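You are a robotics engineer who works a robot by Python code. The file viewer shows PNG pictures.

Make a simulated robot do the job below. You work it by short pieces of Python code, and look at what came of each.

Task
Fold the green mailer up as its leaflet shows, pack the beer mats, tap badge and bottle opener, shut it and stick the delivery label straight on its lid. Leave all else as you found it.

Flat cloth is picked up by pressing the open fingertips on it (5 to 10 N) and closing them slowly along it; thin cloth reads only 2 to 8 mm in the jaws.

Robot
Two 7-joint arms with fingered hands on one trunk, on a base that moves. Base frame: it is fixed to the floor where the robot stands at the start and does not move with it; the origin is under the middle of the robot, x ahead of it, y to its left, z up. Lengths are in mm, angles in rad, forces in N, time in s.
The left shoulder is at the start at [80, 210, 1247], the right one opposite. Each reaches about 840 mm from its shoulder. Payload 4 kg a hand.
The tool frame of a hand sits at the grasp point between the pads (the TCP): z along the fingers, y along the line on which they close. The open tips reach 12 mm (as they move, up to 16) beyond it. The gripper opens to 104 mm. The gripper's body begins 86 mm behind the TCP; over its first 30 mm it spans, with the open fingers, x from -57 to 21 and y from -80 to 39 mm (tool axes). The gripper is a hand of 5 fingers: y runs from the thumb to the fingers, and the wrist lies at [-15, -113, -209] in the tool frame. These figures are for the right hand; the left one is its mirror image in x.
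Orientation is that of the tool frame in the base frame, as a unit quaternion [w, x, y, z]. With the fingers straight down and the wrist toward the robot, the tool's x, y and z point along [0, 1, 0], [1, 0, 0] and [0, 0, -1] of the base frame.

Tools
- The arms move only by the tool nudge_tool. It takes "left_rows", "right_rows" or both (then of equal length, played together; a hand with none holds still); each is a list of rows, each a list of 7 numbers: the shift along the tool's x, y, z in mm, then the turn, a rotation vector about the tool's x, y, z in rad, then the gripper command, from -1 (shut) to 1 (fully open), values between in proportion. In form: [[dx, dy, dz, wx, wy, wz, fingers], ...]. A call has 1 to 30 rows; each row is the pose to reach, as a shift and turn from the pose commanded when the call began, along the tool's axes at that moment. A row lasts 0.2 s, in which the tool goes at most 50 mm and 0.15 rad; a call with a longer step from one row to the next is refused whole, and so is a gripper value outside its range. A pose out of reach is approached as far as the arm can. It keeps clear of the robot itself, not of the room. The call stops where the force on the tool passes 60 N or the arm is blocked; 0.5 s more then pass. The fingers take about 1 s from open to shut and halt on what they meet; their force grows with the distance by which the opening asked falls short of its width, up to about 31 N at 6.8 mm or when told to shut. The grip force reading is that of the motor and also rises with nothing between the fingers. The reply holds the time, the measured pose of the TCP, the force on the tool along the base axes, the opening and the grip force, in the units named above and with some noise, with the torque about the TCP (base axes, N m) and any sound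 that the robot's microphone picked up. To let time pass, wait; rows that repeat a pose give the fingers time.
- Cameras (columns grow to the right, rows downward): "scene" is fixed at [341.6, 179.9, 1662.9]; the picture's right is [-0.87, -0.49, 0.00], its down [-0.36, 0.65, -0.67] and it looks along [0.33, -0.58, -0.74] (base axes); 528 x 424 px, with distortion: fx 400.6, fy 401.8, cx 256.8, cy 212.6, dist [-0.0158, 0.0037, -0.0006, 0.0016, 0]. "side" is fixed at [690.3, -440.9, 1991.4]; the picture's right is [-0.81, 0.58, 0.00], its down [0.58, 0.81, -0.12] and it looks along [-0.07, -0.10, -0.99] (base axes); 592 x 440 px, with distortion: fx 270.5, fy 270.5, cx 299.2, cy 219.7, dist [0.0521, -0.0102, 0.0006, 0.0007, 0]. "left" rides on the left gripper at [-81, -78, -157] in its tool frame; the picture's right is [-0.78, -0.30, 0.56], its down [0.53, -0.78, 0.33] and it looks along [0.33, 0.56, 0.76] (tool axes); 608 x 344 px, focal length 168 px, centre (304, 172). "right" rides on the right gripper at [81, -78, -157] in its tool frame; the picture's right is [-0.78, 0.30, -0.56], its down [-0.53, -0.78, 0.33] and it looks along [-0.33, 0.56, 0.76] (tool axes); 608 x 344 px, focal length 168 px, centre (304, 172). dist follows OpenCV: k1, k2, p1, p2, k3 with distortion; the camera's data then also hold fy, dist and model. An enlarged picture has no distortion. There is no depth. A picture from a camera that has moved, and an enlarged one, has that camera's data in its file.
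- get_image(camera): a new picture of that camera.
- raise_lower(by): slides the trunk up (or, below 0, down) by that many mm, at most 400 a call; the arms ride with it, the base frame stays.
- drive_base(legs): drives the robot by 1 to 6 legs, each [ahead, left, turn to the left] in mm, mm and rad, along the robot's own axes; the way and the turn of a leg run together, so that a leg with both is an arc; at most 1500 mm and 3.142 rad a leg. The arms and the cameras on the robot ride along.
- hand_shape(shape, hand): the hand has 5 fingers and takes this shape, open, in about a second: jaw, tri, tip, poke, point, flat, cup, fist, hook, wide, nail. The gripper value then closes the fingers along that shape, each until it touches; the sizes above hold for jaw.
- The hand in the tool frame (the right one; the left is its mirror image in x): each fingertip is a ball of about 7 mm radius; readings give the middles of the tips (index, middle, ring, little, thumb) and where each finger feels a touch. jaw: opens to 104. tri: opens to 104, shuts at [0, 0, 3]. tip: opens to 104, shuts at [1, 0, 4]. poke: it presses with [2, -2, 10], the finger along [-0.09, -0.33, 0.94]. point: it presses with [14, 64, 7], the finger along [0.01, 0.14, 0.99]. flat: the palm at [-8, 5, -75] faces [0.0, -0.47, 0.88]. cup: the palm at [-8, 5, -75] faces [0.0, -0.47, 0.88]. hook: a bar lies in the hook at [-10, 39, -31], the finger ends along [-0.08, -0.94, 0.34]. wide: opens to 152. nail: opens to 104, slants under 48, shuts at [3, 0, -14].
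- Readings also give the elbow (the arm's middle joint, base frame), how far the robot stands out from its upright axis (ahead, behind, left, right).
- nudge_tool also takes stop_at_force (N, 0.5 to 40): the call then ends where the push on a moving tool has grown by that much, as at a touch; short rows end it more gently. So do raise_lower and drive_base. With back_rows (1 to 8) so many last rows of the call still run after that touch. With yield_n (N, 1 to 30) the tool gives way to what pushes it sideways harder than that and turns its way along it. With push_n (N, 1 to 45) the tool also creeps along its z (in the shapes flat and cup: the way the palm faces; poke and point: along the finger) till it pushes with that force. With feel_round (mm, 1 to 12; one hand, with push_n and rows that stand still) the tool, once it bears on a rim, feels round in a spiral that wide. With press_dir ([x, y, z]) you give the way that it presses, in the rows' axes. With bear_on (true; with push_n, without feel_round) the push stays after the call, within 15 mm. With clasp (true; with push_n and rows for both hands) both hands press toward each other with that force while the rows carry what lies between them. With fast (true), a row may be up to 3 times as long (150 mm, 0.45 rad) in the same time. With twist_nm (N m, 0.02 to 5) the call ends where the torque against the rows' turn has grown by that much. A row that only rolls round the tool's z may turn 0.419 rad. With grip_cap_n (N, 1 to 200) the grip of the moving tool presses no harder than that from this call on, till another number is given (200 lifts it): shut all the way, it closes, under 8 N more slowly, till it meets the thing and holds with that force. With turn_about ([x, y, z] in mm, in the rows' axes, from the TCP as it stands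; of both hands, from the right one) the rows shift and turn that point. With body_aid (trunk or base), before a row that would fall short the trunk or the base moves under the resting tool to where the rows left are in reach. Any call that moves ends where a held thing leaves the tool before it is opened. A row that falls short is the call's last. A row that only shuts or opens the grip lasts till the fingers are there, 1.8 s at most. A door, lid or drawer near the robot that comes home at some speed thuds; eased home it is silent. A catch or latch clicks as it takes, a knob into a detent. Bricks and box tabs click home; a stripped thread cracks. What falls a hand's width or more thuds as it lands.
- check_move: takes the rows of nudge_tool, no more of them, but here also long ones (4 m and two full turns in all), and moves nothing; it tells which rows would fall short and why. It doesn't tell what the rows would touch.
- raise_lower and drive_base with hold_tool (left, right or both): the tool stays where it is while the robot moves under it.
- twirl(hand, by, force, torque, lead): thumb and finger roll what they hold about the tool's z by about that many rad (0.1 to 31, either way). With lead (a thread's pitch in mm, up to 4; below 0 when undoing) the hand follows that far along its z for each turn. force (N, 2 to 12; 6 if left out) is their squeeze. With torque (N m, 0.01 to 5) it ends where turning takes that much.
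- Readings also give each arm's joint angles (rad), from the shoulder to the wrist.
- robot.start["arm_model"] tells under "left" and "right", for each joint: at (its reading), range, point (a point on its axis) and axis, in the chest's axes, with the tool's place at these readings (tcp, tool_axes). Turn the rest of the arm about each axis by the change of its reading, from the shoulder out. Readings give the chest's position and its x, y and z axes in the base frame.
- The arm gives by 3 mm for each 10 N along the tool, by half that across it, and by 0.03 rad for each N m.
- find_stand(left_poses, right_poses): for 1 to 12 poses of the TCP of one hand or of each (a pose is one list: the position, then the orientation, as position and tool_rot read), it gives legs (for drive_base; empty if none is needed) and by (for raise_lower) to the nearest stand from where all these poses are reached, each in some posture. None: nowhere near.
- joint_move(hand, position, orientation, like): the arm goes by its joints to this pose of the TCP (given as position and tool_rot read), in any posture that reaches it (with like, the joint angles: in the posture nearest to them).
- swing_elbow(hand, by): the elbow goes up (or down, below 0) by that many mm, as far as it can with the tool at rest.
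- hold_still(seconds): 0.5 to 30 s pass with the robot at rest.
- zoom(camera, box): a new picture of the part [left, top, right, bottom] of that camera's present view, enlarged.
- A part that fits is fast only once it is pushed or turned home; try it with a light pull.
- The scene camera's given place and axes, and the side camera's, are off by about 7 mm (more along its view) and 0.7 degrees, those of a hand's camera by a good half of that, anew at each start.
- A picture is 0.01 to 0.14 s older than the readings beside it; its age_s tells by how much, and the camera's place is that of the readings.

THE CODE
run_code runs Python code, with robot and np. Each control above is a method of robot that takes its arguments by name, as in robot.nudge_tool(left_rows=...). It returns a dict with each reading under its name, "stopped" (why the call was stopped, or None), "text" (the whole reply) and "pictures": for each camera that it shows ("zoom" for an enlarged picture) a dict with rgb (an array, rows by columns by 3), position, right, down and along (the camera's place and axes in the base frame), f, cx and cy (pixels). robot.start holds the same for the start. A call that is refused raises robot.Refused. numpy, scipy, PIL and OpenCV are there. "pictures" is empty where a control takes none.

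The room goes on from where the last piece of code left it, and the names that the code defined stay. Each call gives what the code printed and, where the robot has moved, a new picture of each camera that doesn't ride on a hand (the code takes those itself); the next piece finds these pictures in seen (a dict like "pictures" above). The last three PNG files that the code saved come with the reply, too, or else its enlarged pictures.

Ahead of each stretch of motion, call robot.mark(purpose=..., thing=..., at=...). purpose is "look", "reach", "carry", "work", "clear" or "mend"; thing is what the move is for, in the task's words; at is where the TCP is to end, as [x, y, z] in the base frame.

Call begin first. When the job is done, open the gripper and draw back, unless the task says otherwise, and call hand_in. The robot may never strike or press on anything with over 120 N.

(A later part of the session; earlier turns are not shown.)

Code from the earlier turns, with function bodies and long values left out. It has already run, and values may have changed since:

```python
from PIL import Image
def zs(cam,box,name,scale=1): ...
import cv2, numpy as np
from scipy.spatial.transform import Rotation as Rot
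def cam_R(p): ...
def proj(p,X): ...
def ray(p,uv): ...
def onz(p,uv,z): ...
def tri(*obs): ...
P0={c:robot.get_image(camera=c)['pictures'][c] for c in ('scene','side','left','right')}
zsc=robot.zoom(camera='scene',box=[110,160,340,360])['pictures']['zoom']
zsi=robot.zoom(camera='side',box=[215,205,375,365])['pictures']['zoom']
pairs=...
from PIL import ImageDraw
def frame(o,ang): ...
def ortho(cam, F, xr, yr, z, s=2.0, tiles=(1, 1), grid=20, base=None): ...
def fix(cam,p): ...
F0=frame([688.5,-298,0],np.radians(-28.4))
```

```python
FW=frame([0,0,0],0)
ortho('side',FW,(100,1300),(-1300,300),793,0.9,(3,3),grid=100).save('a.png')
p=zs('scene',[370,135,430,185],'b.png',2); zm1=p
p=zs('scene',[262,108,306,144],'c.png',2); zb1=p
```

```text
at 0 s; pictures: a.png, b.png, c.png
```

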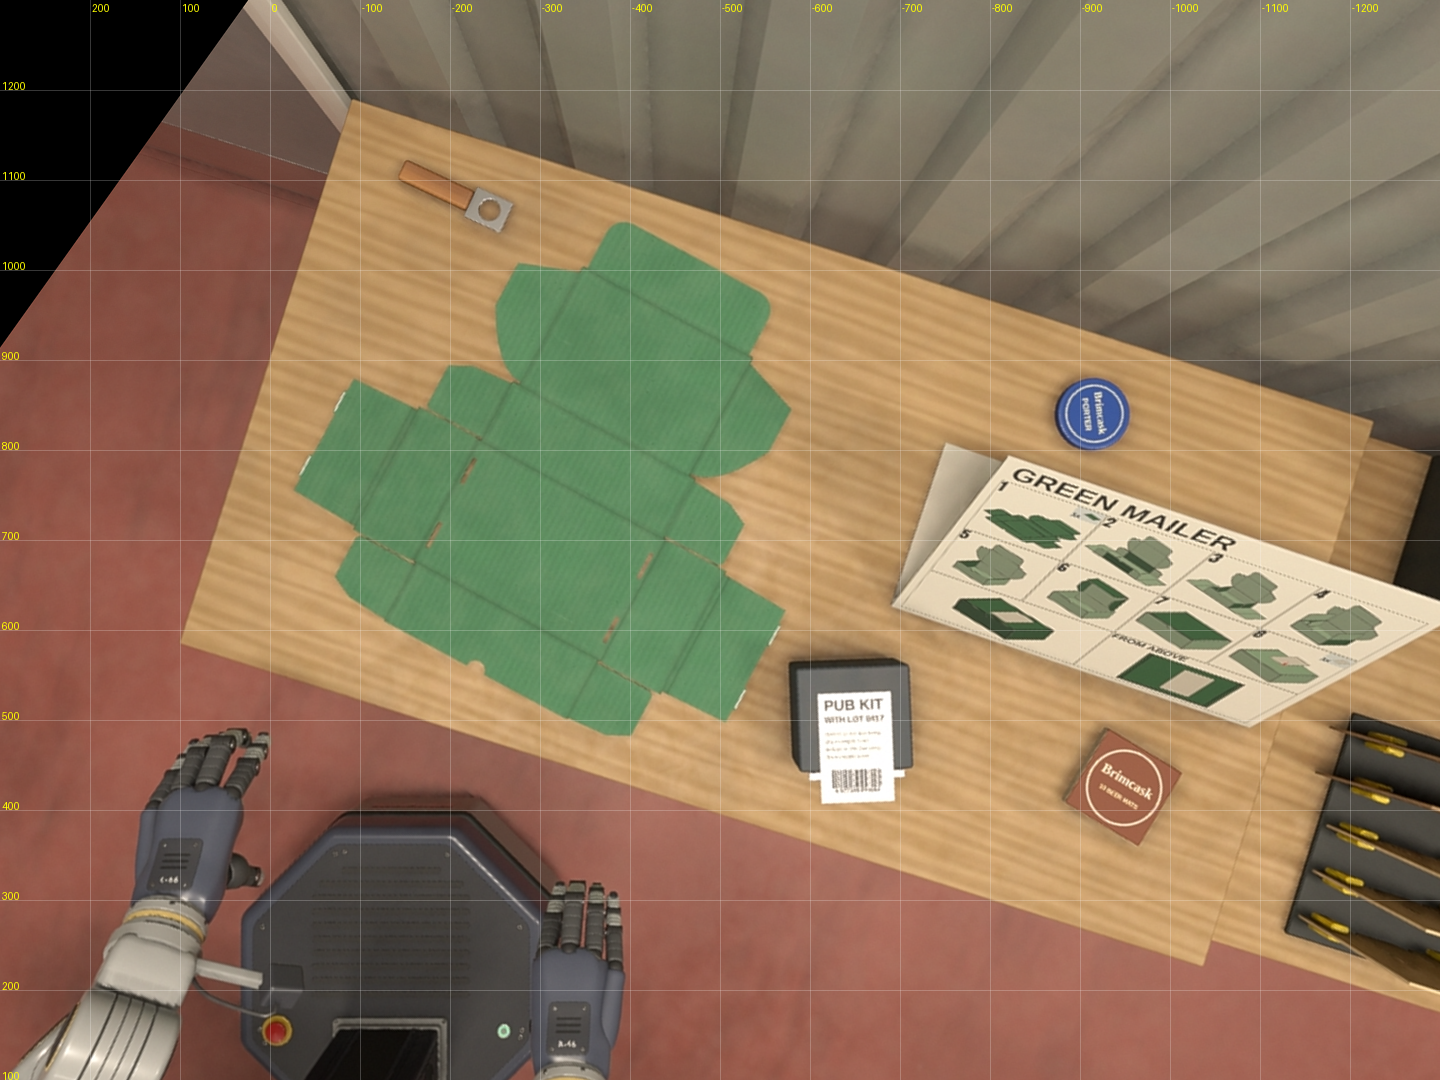

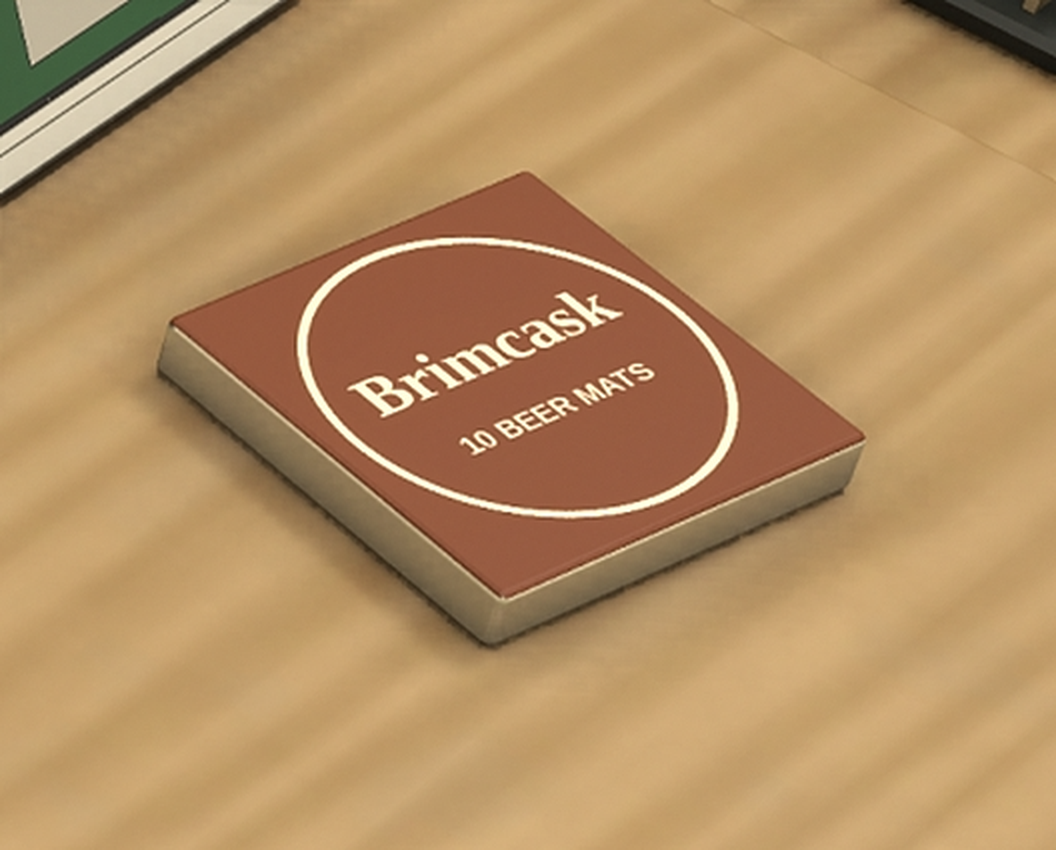

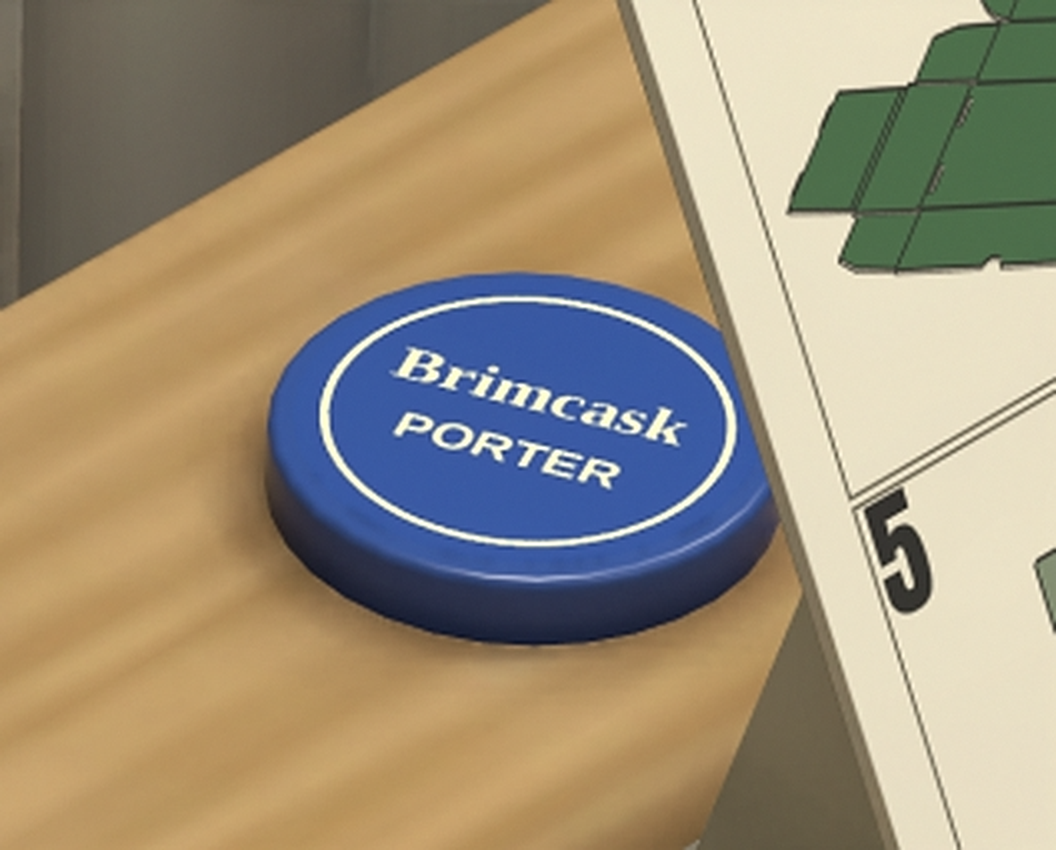

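```python
AM=robot.start['arm_model']
def q2R(q): return Rot.from_quat([q[1],q[2],q[3],q[0]]).as_matrix()
def R2q(R):
    x,y,z,w=Rot.from_matrix(R).as_quat(); return [float(w),float(x),float(y),float(z)]
def rv(v): return Rot.from_rotvec(np.array(v,float)).as_matrix()
def Rz(d): return rv([0,0,np.radians(d)])
def Ry(d): return rv([0,np.radians(d),0])
def Rx(d): return rv([np.radians(d),0,0])
RD=np.array([[0,1,0],[1,0,0],[0,0,-1]],float).T
def _rod(a,t):
    K=np.array([[0,-a[2],a[1]],[a[2],0,-a[0]],[-a[1],a[0],0]]); return np.eye(3)+np.sin(t)*K+(1-np.cos(t))*K@K
def fk(h,q):
    m=AM[h];R=np.eye(3);t=np.zeros(3);pts=[];ax=[]
    for i in range(7):
        a=np.array(m['axis'][i]);a=a/np.linalg.norm(a);p=np.array(m['point'][i])
        pts.append(R@p+t);ax.append(R@a)
        Ri=_rod(a,q[i]-m['at'][i]); t=R@(p-Ri@p)+t; R=R@Ri
    return R@np.array(m['tcp'])+t,R@np.array(m['tool_axes']).T,np.array(pts),np.array(ax)
def ik(h,p,R,q0,it=60):
    rg=np.array(AM[h]['range']);q=np.array(q0,float);mid=rg.mean(1);half=(rg[:,1]-rg[:,0])/2
    for k in range(it):
        pp,RR,pts,ax=fk(h,q)
        e=np.r_[p-pp,200*Rot.from_matrix(R@RR.T).as_rotvec()]
        J=np.r_[np.cross(ax,pp-pts).T,200*ax.T]
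        Jp=J.T@np.linalg.inv(J@J.T+100*np.eye(6))
        n=-((q-mid)/half)**5*0.25
        dq=Jp@e+(np.eye(7)-Jp@J)@n*(1 if k<it-8 else 0)
        dq*=min(1,0.3/(np.abs(dq).max()+1e-9))
        q=np.clip(q+dq,rg[:,0],rg[:,1])
    pp,RR,pts,ax=fk(h,q)
    e=np.r_[p-pp,200*Rot.from_matrix(R@RR.T).as_rotvec()]
    return q,np.linalg.norm(e),np.minimum(q-rg[:,0],rg[:,1]-q).min(),pts
def ori(yaw,pitch=0,roll=0):
    # yaw: heading of tool y; pitch>0: fingers tilt forward (wrist lower); roll about the heading
    return Rz(yaw)@Rx(roll)@Ry(-pitch)@RD
qn={'left':AM['left']['at'],'right':AM['right']['at']}
tests=[('right',(-130,-60,10),ori(0)),('right',(-130,-60,10),ori(0,-15)),('right',(-30,-60,60),ori(0)),('right',(0,-260,10),ori(90)),('right',(0,-260,10),ori(90,-15)),('right',(0,-100,100),ori(90)),('right',(0,-90,20),ori(90,-20)),('right',(350,-50,10),ori(0,15)),('right',(230,-150,10),ori(90)),('right',(120,-170,10),ori(90)),('right',(120,-100,10),ori(90,50)),('right',(60,-100,60),ori(130,50)),('right',(-110,-170,10),ori(90)),('right',(0,-80,10),ori(60,0))]
for D in (380,440,500):
  for Z in (1247,1150):
    s=''
    for h,p,R in tests:
        q,e,mg,pts=ik(h,np.array([p[0]+D,p[1],p[2]+793-Z]),R,[0.1,0.3,0.1,1.6,0,-1.0,0])
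        s+=f' {e:3.0f}/{mg:.2f}/{pts[3][2]+Z:.0f}'
    print(D,Z,s)
```

```text
380 1247    0/0.51/1006   0/0.52/977   0/0.52/957   0/0.20/963   0/0.16/953   0/0.29/968   0/0.29/952   0/0.40/1037   0/0.03/1103   0/0.49/1001  37/0.00/1043 194/0.00/1143   0/0.24/960   0/0.66/949
380 1150    0/0.24/902   0/0.19/860   0/0.25/850   0/0.49/973   0/0.49/990   0/0.63/1007   0/0.42/959   0/0.75/937   0/0.47/998   0/0.50/960   0/0.32/902  50/0.00/992  49/0.00/852   0/0.36/850
440 1247    0/0.58/977   0/0.56/955   0/0.67/948   0/0.38/996   0/0.32/980   0/0.47/1009   0/0.38/974  92/0.00/1115 267/0.00/1203   0/0.54/1036 223/0.00/1122 341/0.00/1227   0/0.15/947   0/0.67/948
440 1150    0/0.33/864   0/0.16/850   0/0.31/853   0/0.48/979   0/0.49/996   0/0.60/1013   0/0.47/981   0/0.16/1017 129/0.00/1107   0/0.47/976   0/0.14/960 238/0.00/1120   0/0.02/856   0/0.42/858
500 1247    0/0.70/956   0/0.54/947   0/0.70/948   0/0.44/1022   0/0.43/1011   0/0.52/1034   0/0.47/1004 336/0.00/1177 395/0.00/1253  79/0.00/1134 339/0.00/1176 452/0.00/1288   0/0.25/952   0/0.72/960
500 1150    0/0.46/851   0/0.19/852   0/0.37/862   0/0.45/986   0/0.46/998   0/0.56/1019   0/0.47/987 218/0.00/1101 328/0.00/1182   0/0.38/1011 213/0.00/1073 386/0.00/1205   0/0.43/922   0/0.51/878
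at 0 s; pictures: none, as the robot has not moved
```

```python
p=zs('side',[370,110,592,340],'a.png',2); zr=p
p=zs('scene',[210,240,370,370],'b.png',2)
p=zs('scene',[340,190,528,340],'c.png',2)
# table leg seen by the right camera
print(onz(P0['right'],(348/2,318/2),0), onz(P0['right'],(600/2,560/2),0), onz(P0['left'],(742/2,438/2),0))
```

```text
[624.26  33.66   0.  ] [  303.33 -1034.49     0.  ] [635.11  32.46   0.  ]
at 0 s; pictures: a.png, b.png, c.png
```

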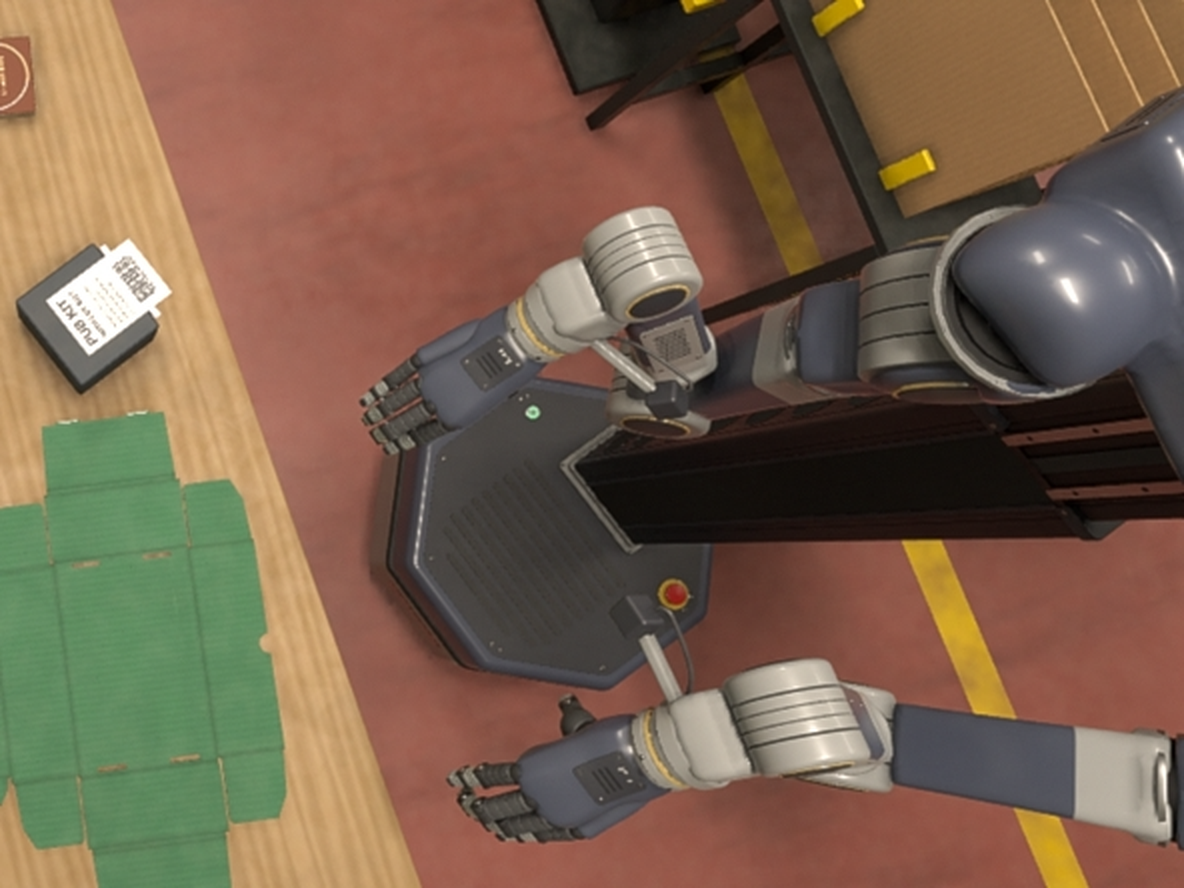

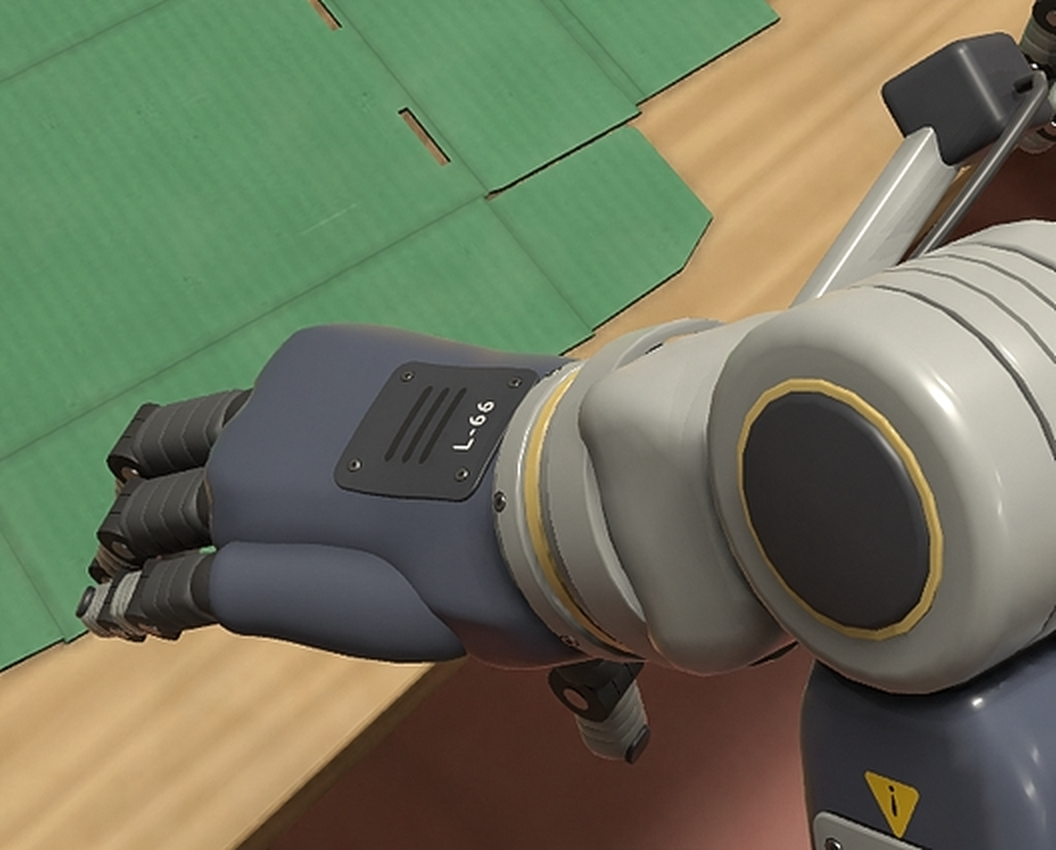

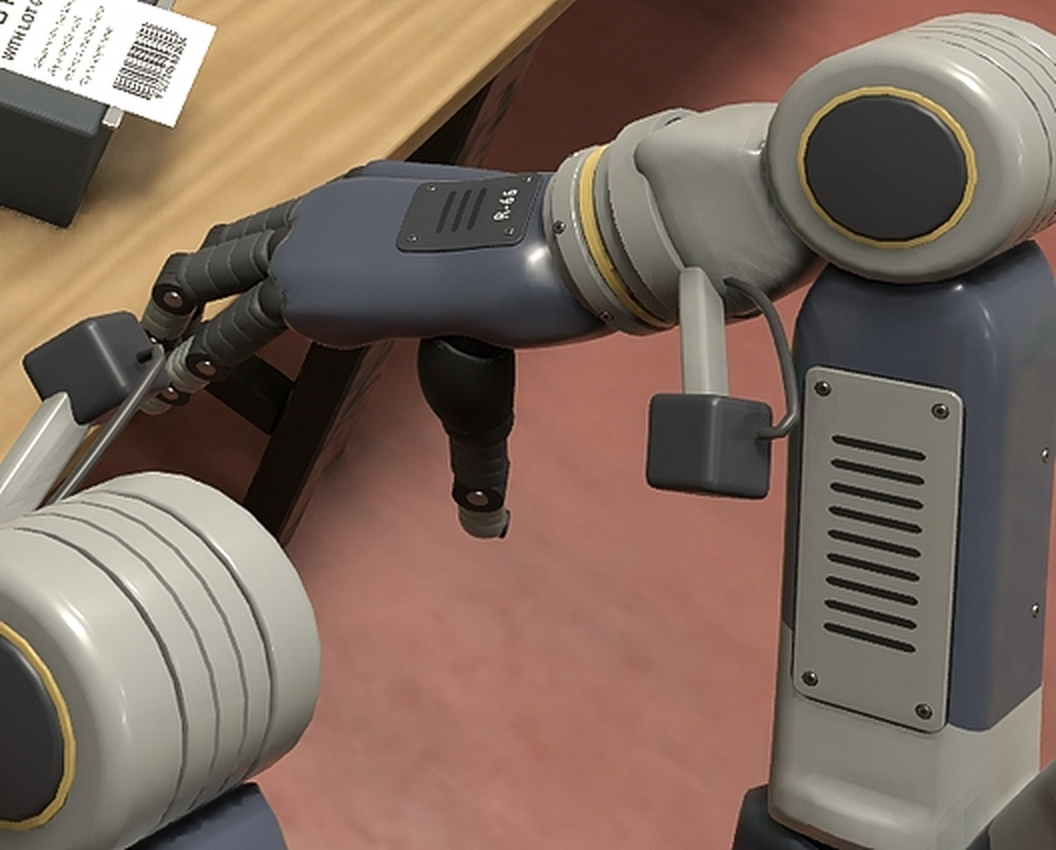

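```python
Z0={}
for n,c,b in [('mats_sc','scene',[370,135,430,185]),('mats_si','side',[262,115,304,147]),('badge_sc','scene',[262,108,306,144]),('badge_si','side',[192,172,232,202]),('op_sc','scene',[60,205,130,260]),('op_si','side',[225,333,285,378]),('pr_sc','scene',[305,165,395,240]),('pr_si','side',[275,160,345,220]),('lf_sc','scene',[262,40,400,190]),('lf_si','side',[190,80,290,220]),('fa_sc','scene',[345,106,395,156])]:
    Z0[n]=robot.zoom(camera=c,box=b)['pictures']['zoom']
def sv(p,name,s=2):
    im=Image.fromarray(p['rgb']); im.resize((int(im.width*s),int(im.height*s)),Image.LANCZOS).save(name)
sv(Z0['fa_sc'],'a.png'); sv(Z0['lf_sc'],'b.png'); sv(Z0['lf_si'],'c.png')
# label corners
for a,b in [((417,182),(384,414)),((314,374),(547,621)),((769,531),(859,382)),((856,328),(696,180))]:
    print(tri((Z0['pr_sc'],np.array(a)/2),(Z0['pr_si'],np.array(b)/2)))
```

```text
(array([ 543.45, -671.91,  868.27]), [2.0, 2.0])
(array([ 540.45, -596.03,  867.92]), [1.9, 1.9])
(array([ 427.11, -600.6 ,  868.  ]), [1.9, 1.9])
(array([ 430.23, -675.91,  868.35]), [2.0, 2.0])
at 0 s; pictures: a.png, b.png, c.png
```

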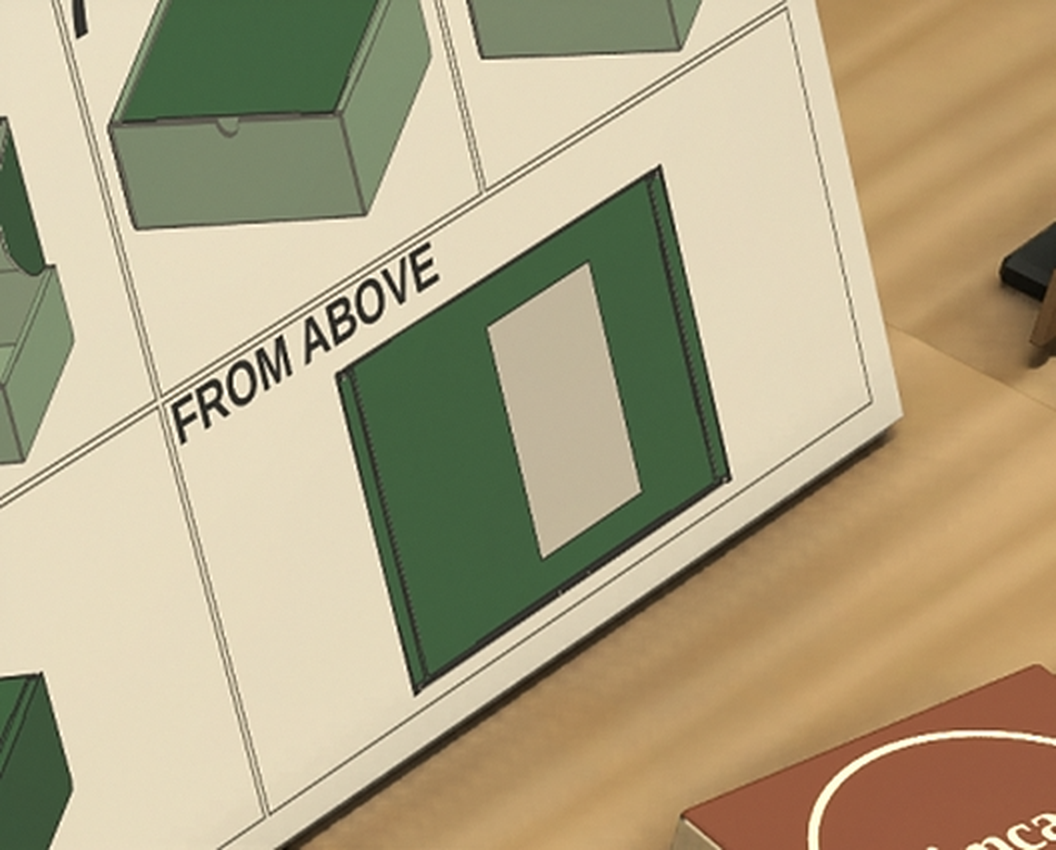

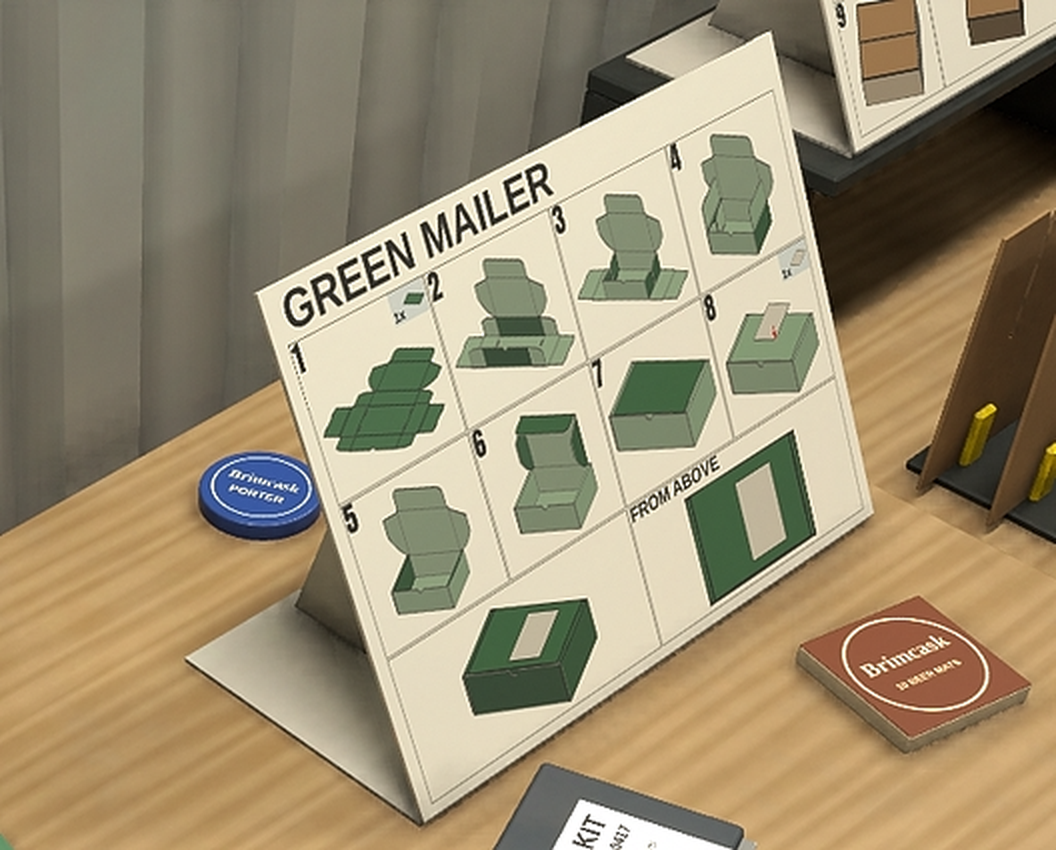

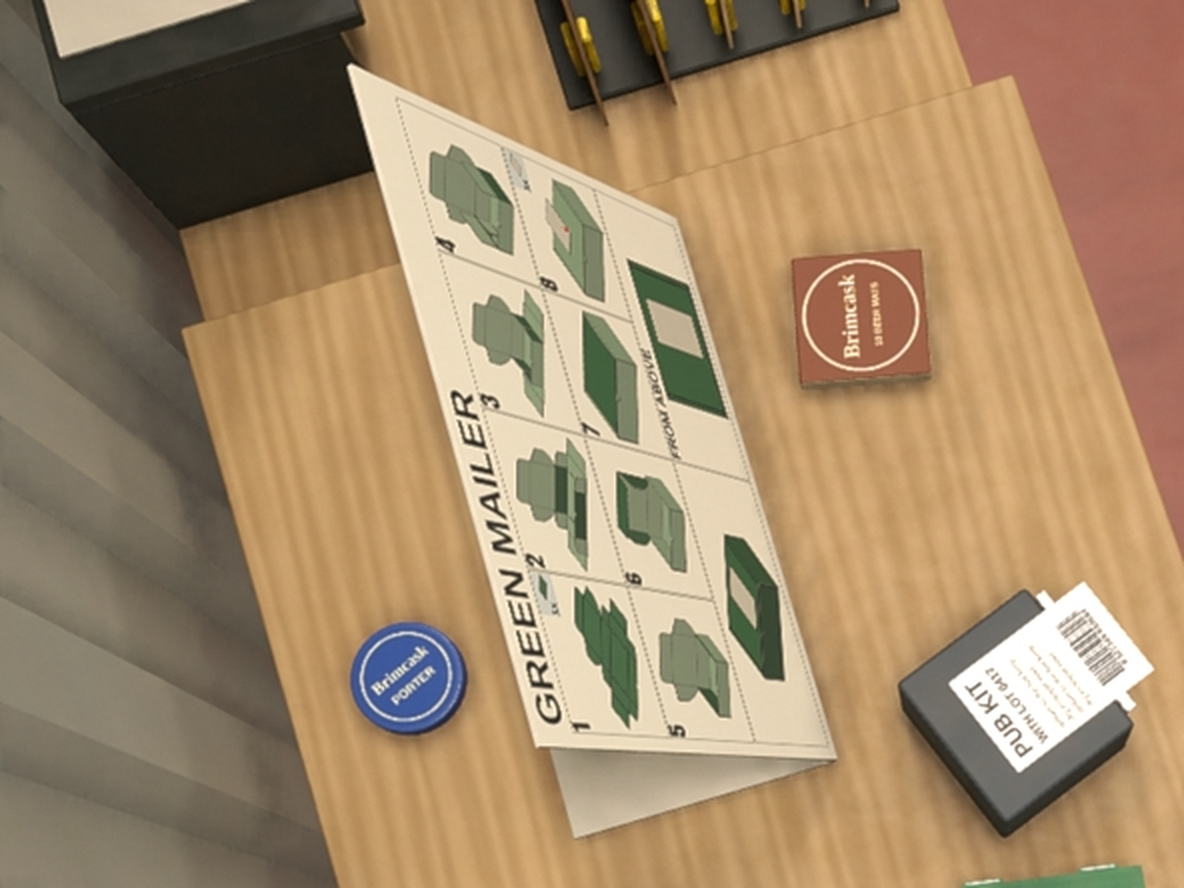

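```python
src=np.float32([(336,375),(661,165),(732,480),(416,695)])
dst=np.float32([(77,119),(77,-119),(-77,-119),(-77,119)])
H=cv2.getPerspectiveTransform(src,dst)
lab=cv2.perspectiveTransform(np.float32([[(487,328),(589,262),(642,490),(542,559)]]),H)[0]
print(lab,lab.mean(0))
def t2(n1,a,n2,b): return tri((Z0[n1],np.array(a)/2),(Z0[n2],np.array(b)/2))
for nm,a,b in [('lf TL',(258,291),(536,746)),('lf TR',(770,32),(350,66)),('lf BL',(427,818),(836,759)),('lf BR',(874,513),(677,217)),('foot',(186,660),(575,837)),('badge',(258,485),(408,676)),('m1',(799,648),(801,383)),('m2',(919,596),(792,258)),('m3',(1030,683),(921,249)),('m4',(909,738),(931,374))]:
    print(nm,t2('lf_sc',a,'lf_si',b))
sv(Z0['op_si'],'a.png');sv(Z0['badge_si'],'b.png');sv(Z0['mats_si'],'c.png')
```

```text
[[ 56.16  17.85]
 [ 56.   -57.46]
 [-55.06 -57.6 ]
 [-55.67  18.03]] [  0.36 -19.79]
lf TL (array([ 771.47, -736.5 , 1055.38]), [0.5, 0.5])
lf TR (array([  637.72, -1129.81,  1056.45]), [1.5, 1.5])
lf BL (array([ 628.7 , -687.36,  801.59]), [0.9, 0.9])
lf BR (array([  495.2 , -1081.28,   800.85]), [3.0, 3.0])
foot (array([ 809.14, -748.74,  794.24]), [2.0, 2.0])
badge (array([ 840.21, -905.7 ,  809.78]), [3.4, 3.4])
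m1 (array([ 494.44, -923.97,  805.34]), [2.8, 2.8])
m2 (array([  446.44, -1004.04,   807.3 ]), [2.9, 2.9])
m3 (array([ 367.83, -954.84,  808.9 ]), [3.2, 3.2])
m4 (array([ 415.61, -874.6 ,  808.02]), [2.7, 2.7])
at 0 s; pictures: a.png, b.png, c.png
```

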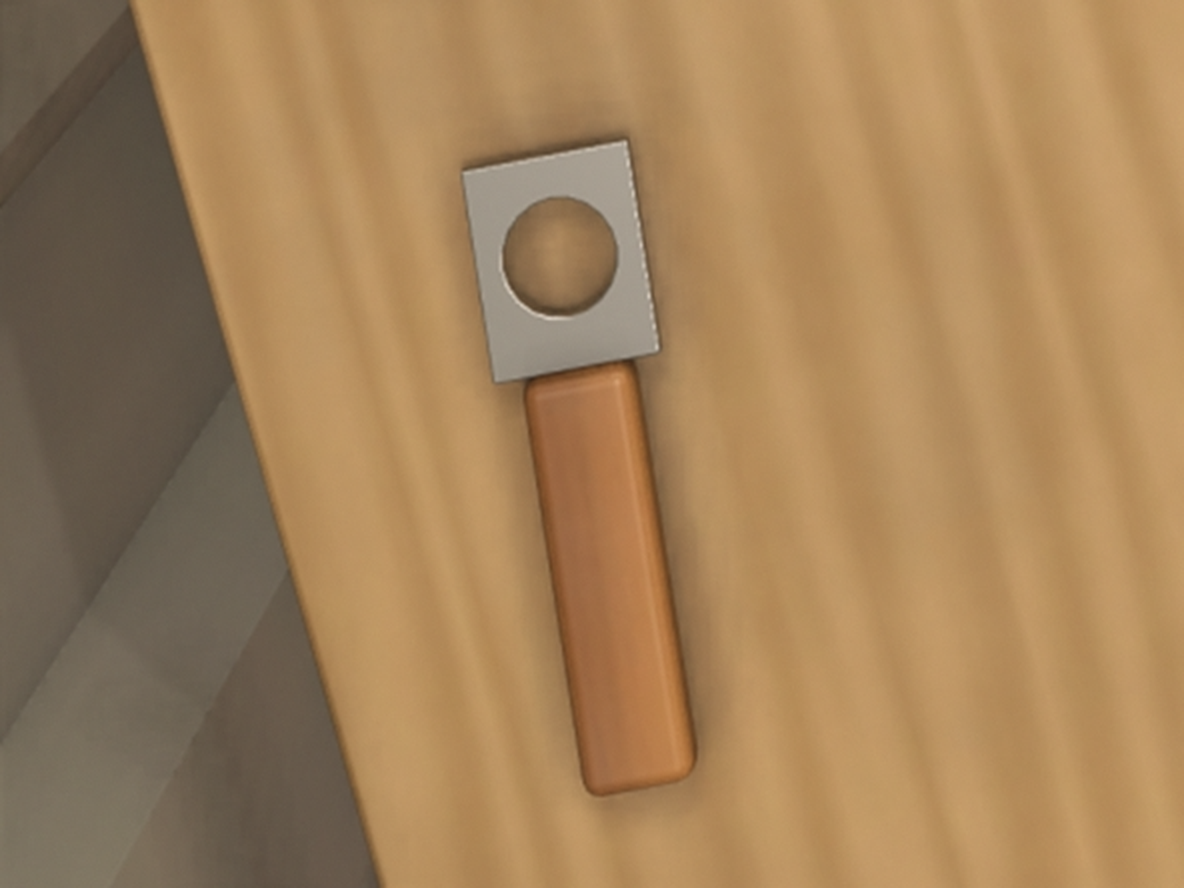

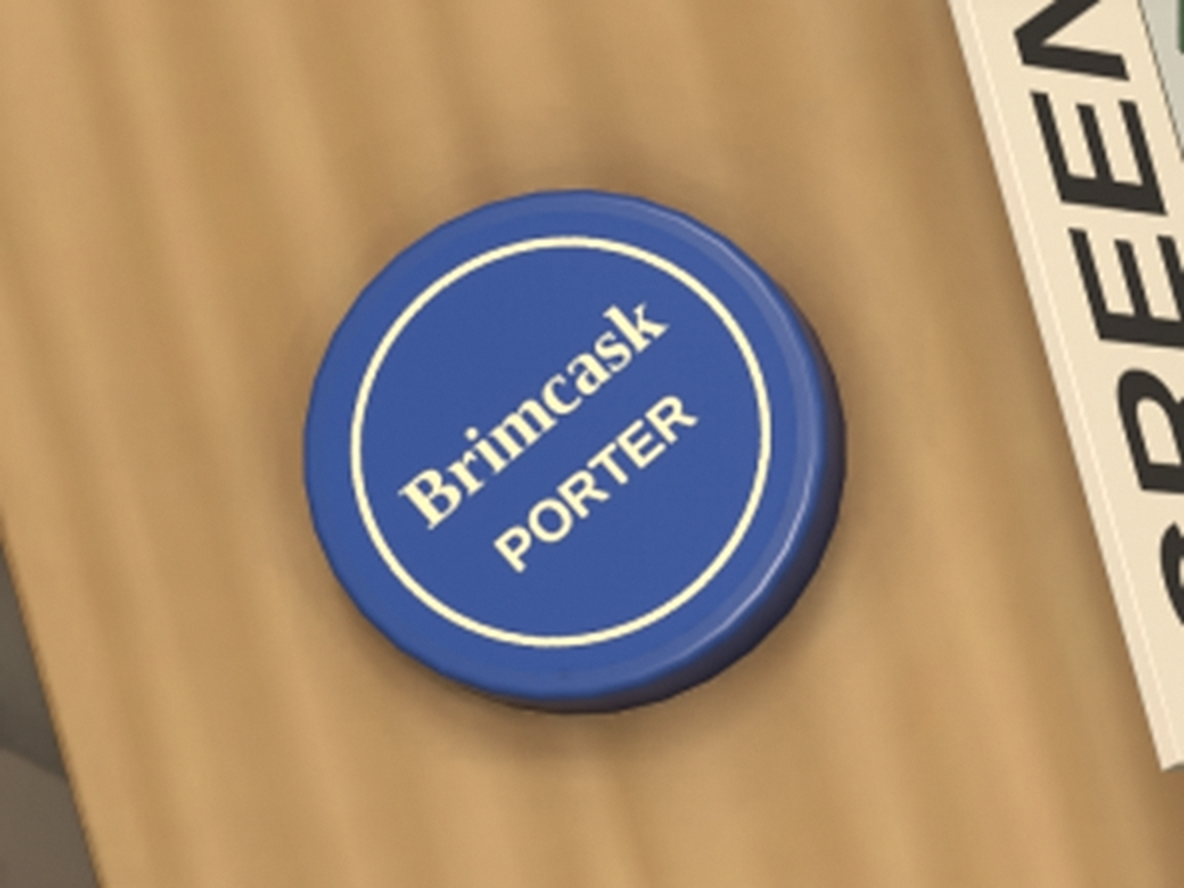

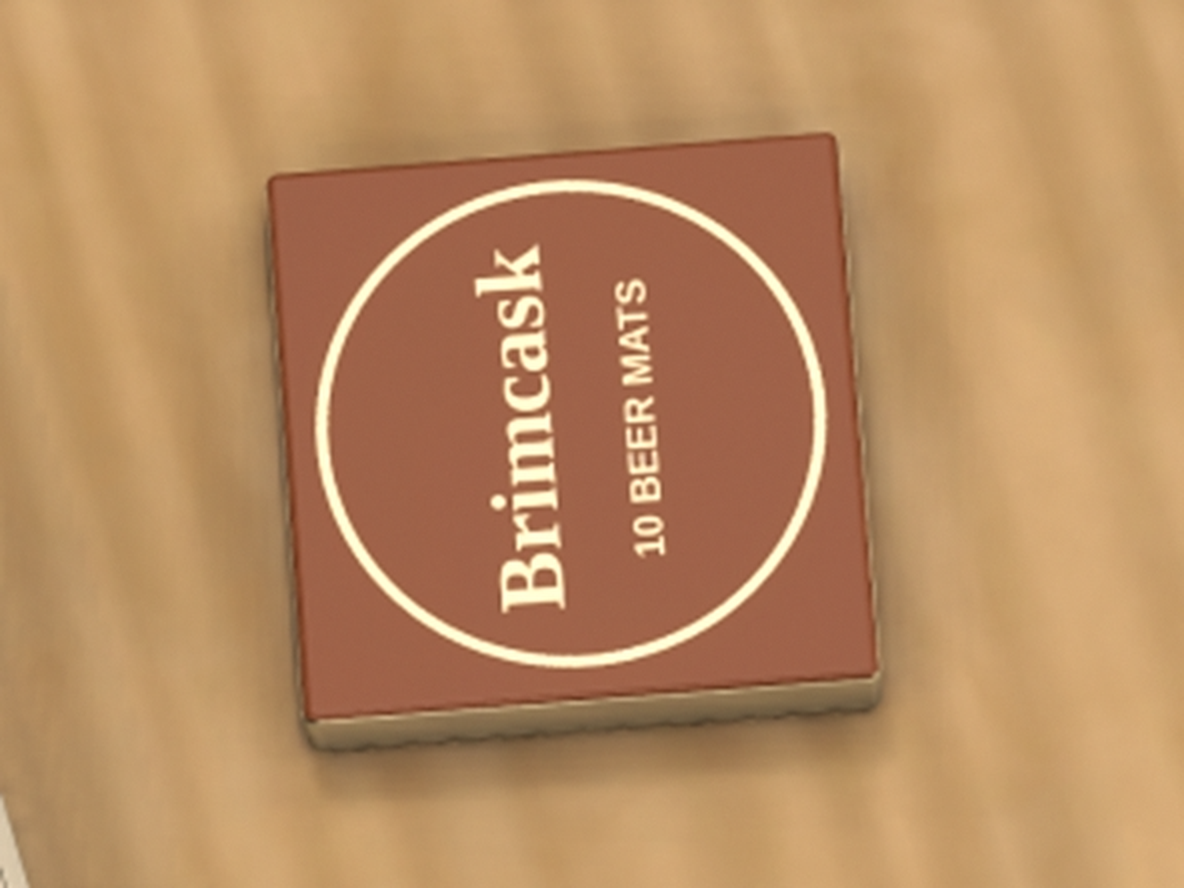

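```python
S={}
def upd(r):
    S.update({k:v for k,v in r.items() if k not in('pictures',)}); return r
upd(robot.start)
def leg_to(x,y,hd):
    x0,y0,h0=S['robot x, y, heading']; th=hd-h0
    d=Rz(-np.degrees(h0))[:2,:2]@np.array([x-x0,y-y0])
    if abs(th)<1e-4: return [float(d[0]),float(d[1]),0.0]
    V=np.array([[np.sin(th),-(1-np.cos(th))],[1-np.cos(th),np.sin(th)]])/th
    a=np.linalg.solve(V,d); return [float(a[0]),float(a[1]),float(th)]
FB=F0; ZT=793.0
def Wp(p): return FB[1]@np.array(p,float)+[FB[0][0],FB[0][1],ZT]
def Bp(p): return FB[1].T@(np.array(p,float)-[FB[0][0],FB[0][1],ZT])
leg=leg_to(324.7,-129.7,np.radians(-28.4)); print(leg)
robot.mark(purpose='reach',thing='green mailer',at=Wp([70,-105,250]).tolist())
r=upd(robot.drive_base(legs=[leg])); print(r['text'])
```

```text
[353.96366231130867, -45.71445664921912, -0.49867350756638956]
t: 3.0
left_position: [700.7, -425.1, 1042.7]
left_tool_rot: [-0.002, 0.86, 0.51, -0.001]
left_force: [0.8, 0.4, -0.3]
left_torque: [-0.01, 0.01, -0.02]
left_finger_gap: 104.0
left_grasp_force: 0.1
left_shape: jaw
left_fingertips: [[-6.5, 57.8, 2.9], [11.3, 59.1, 4.8], [27.8, 60.3, 0.6], [43.6, 57.1, -17.7], [0.3, -58.9, 2.1]]
left_joint angles: [-0.738, 0.789, -0.08, 1.602, -0.415, -1.89, 0.574]
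left_elbow: [565.0, -167.0, 1020.8]
right_position: [445.2, -590.1, 990.3]
right_tool_rot: [-0.002, 0.86, 0.511, 0.0]
right_force: [0.4, 0.1, -0.3]
right_torque: [-0.01, 0.01, 0.02]
right_finger_gap: 103.8
right_grasp_force: 0.1
right_shape: jaw
right_fingertips: [[5.9, 58.0, 3.3], [-10.9, 59.2, 3.8], [-27.9, 59.2, 0.0], [-42.9, 56.7, -19.1], [-0.7, -58.5, 2.1]]
right_joint angles: [0.74, 0.19, 0.157, 2.313, 0.515, -2.012, -0.559]
right_elbow: [314.2, -387.6, 948.6]
trunk travel left (down, up): [-622.0, 218.0]
robot x, y, heading: [330.3, -129.1, -0.499]
stands out: [544.0, 270.0, 300.0, 415.0]
chest position: [331.7, -130.9, 1246.5]
chest axes: [[0.8782, -0.4783, -0.0025], [0.4783, 0.8782, 0.0013], [0.0016, -0.0023, 1.0]]
at 3 s; pictures: scene, side
```

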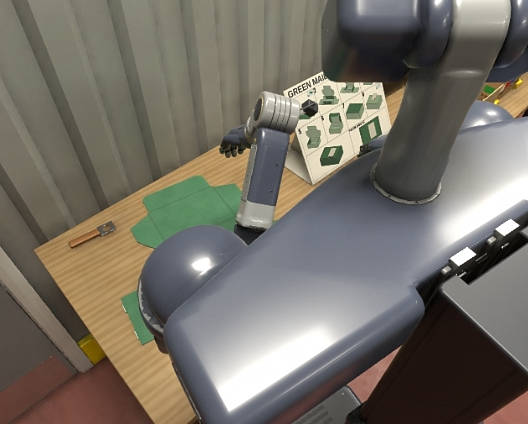

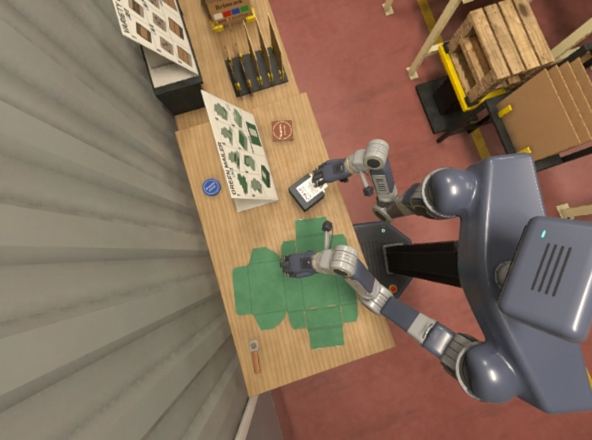

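```python
robot.mark(purpose='reach',thing='green mailer',at=Wp([10,80,12]).tolist())
r=upd(robot.hand_shape(shape='poke',hand='left'))
r=upd(robot.hand_shape(shape='nail',hand='right')); print(r['text'])
def pic(c): return robot.get_image(camera=c)['pictures'][c]
P1={c:pic(c) for c in('left','right')}
sv(P1['left'],'a.png');sv(P1['right'],'b.png')
```

```text
t: 5.5
left_position: [699.0, -425.2, 1044.0]
left_tool_rot: [-0.001, 0.86, 0.51, 0.0]
left_force: [-0.3, -0.4, -0.1]
left_torque: [0.01, -0.02, -0.02]
left_finger_gap: 0.0
left_grasp_force: 0.2
left_shape: poke
left_fingertips: [[-1.8, 0.6, 2.7], [8.9, -3.6, -46.3], [24.6, -6.4, -55.0], [37.9, -9.4, -62.2], [-5.6, -3.3, -40.9]]
left_joint angles: [-0.738, 0.789, -0.08, 1.604, -0.415, -1.89, 0.576]
left_elbow: [565.5, -171.9, 1019.0]
right_position: [443.6, -589.3, 991.0]
right_tool_rot: [-0.001, 0.86, 0.511, 0.001]
right_force: [0.3, -0.3, 0.4]
right_torque: [0.0, 0.0, -0.01]
right_finger_gap: 102.1
right_grasp_force: 0.0
right_shape: nail
right_fingertips: [[0.7, 56.8, 2.3], [-9.3, -3.2, -43.1], [-25.8, -7.8, -50.5], [-37.1, -9.1, -56.5], [-0.7, -58.5, 2.1]]
right_joint angles: [0.74, 0.19, 0.157, 2.314, 0.515, -2.012, -0.56]
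right_elbow: [314.2, -387.6, 948.6]
trunk travel left (down, up): [-622.0, 218.0]
robot x, y, heading: [330.3, -129.1, -0.499]
stands out: [509.0, 270.0, 300.0, 415.0]
chest position: [331.7, -130.8, 1246.2]
chest axes: [[0.8782, -0.4783, -0.0018], [0.4783, 0.8782, 0.0012], [0.0011, -0.0019, 1.0]]
at 5 s; pictures: scene, side, a.png, b.png
```

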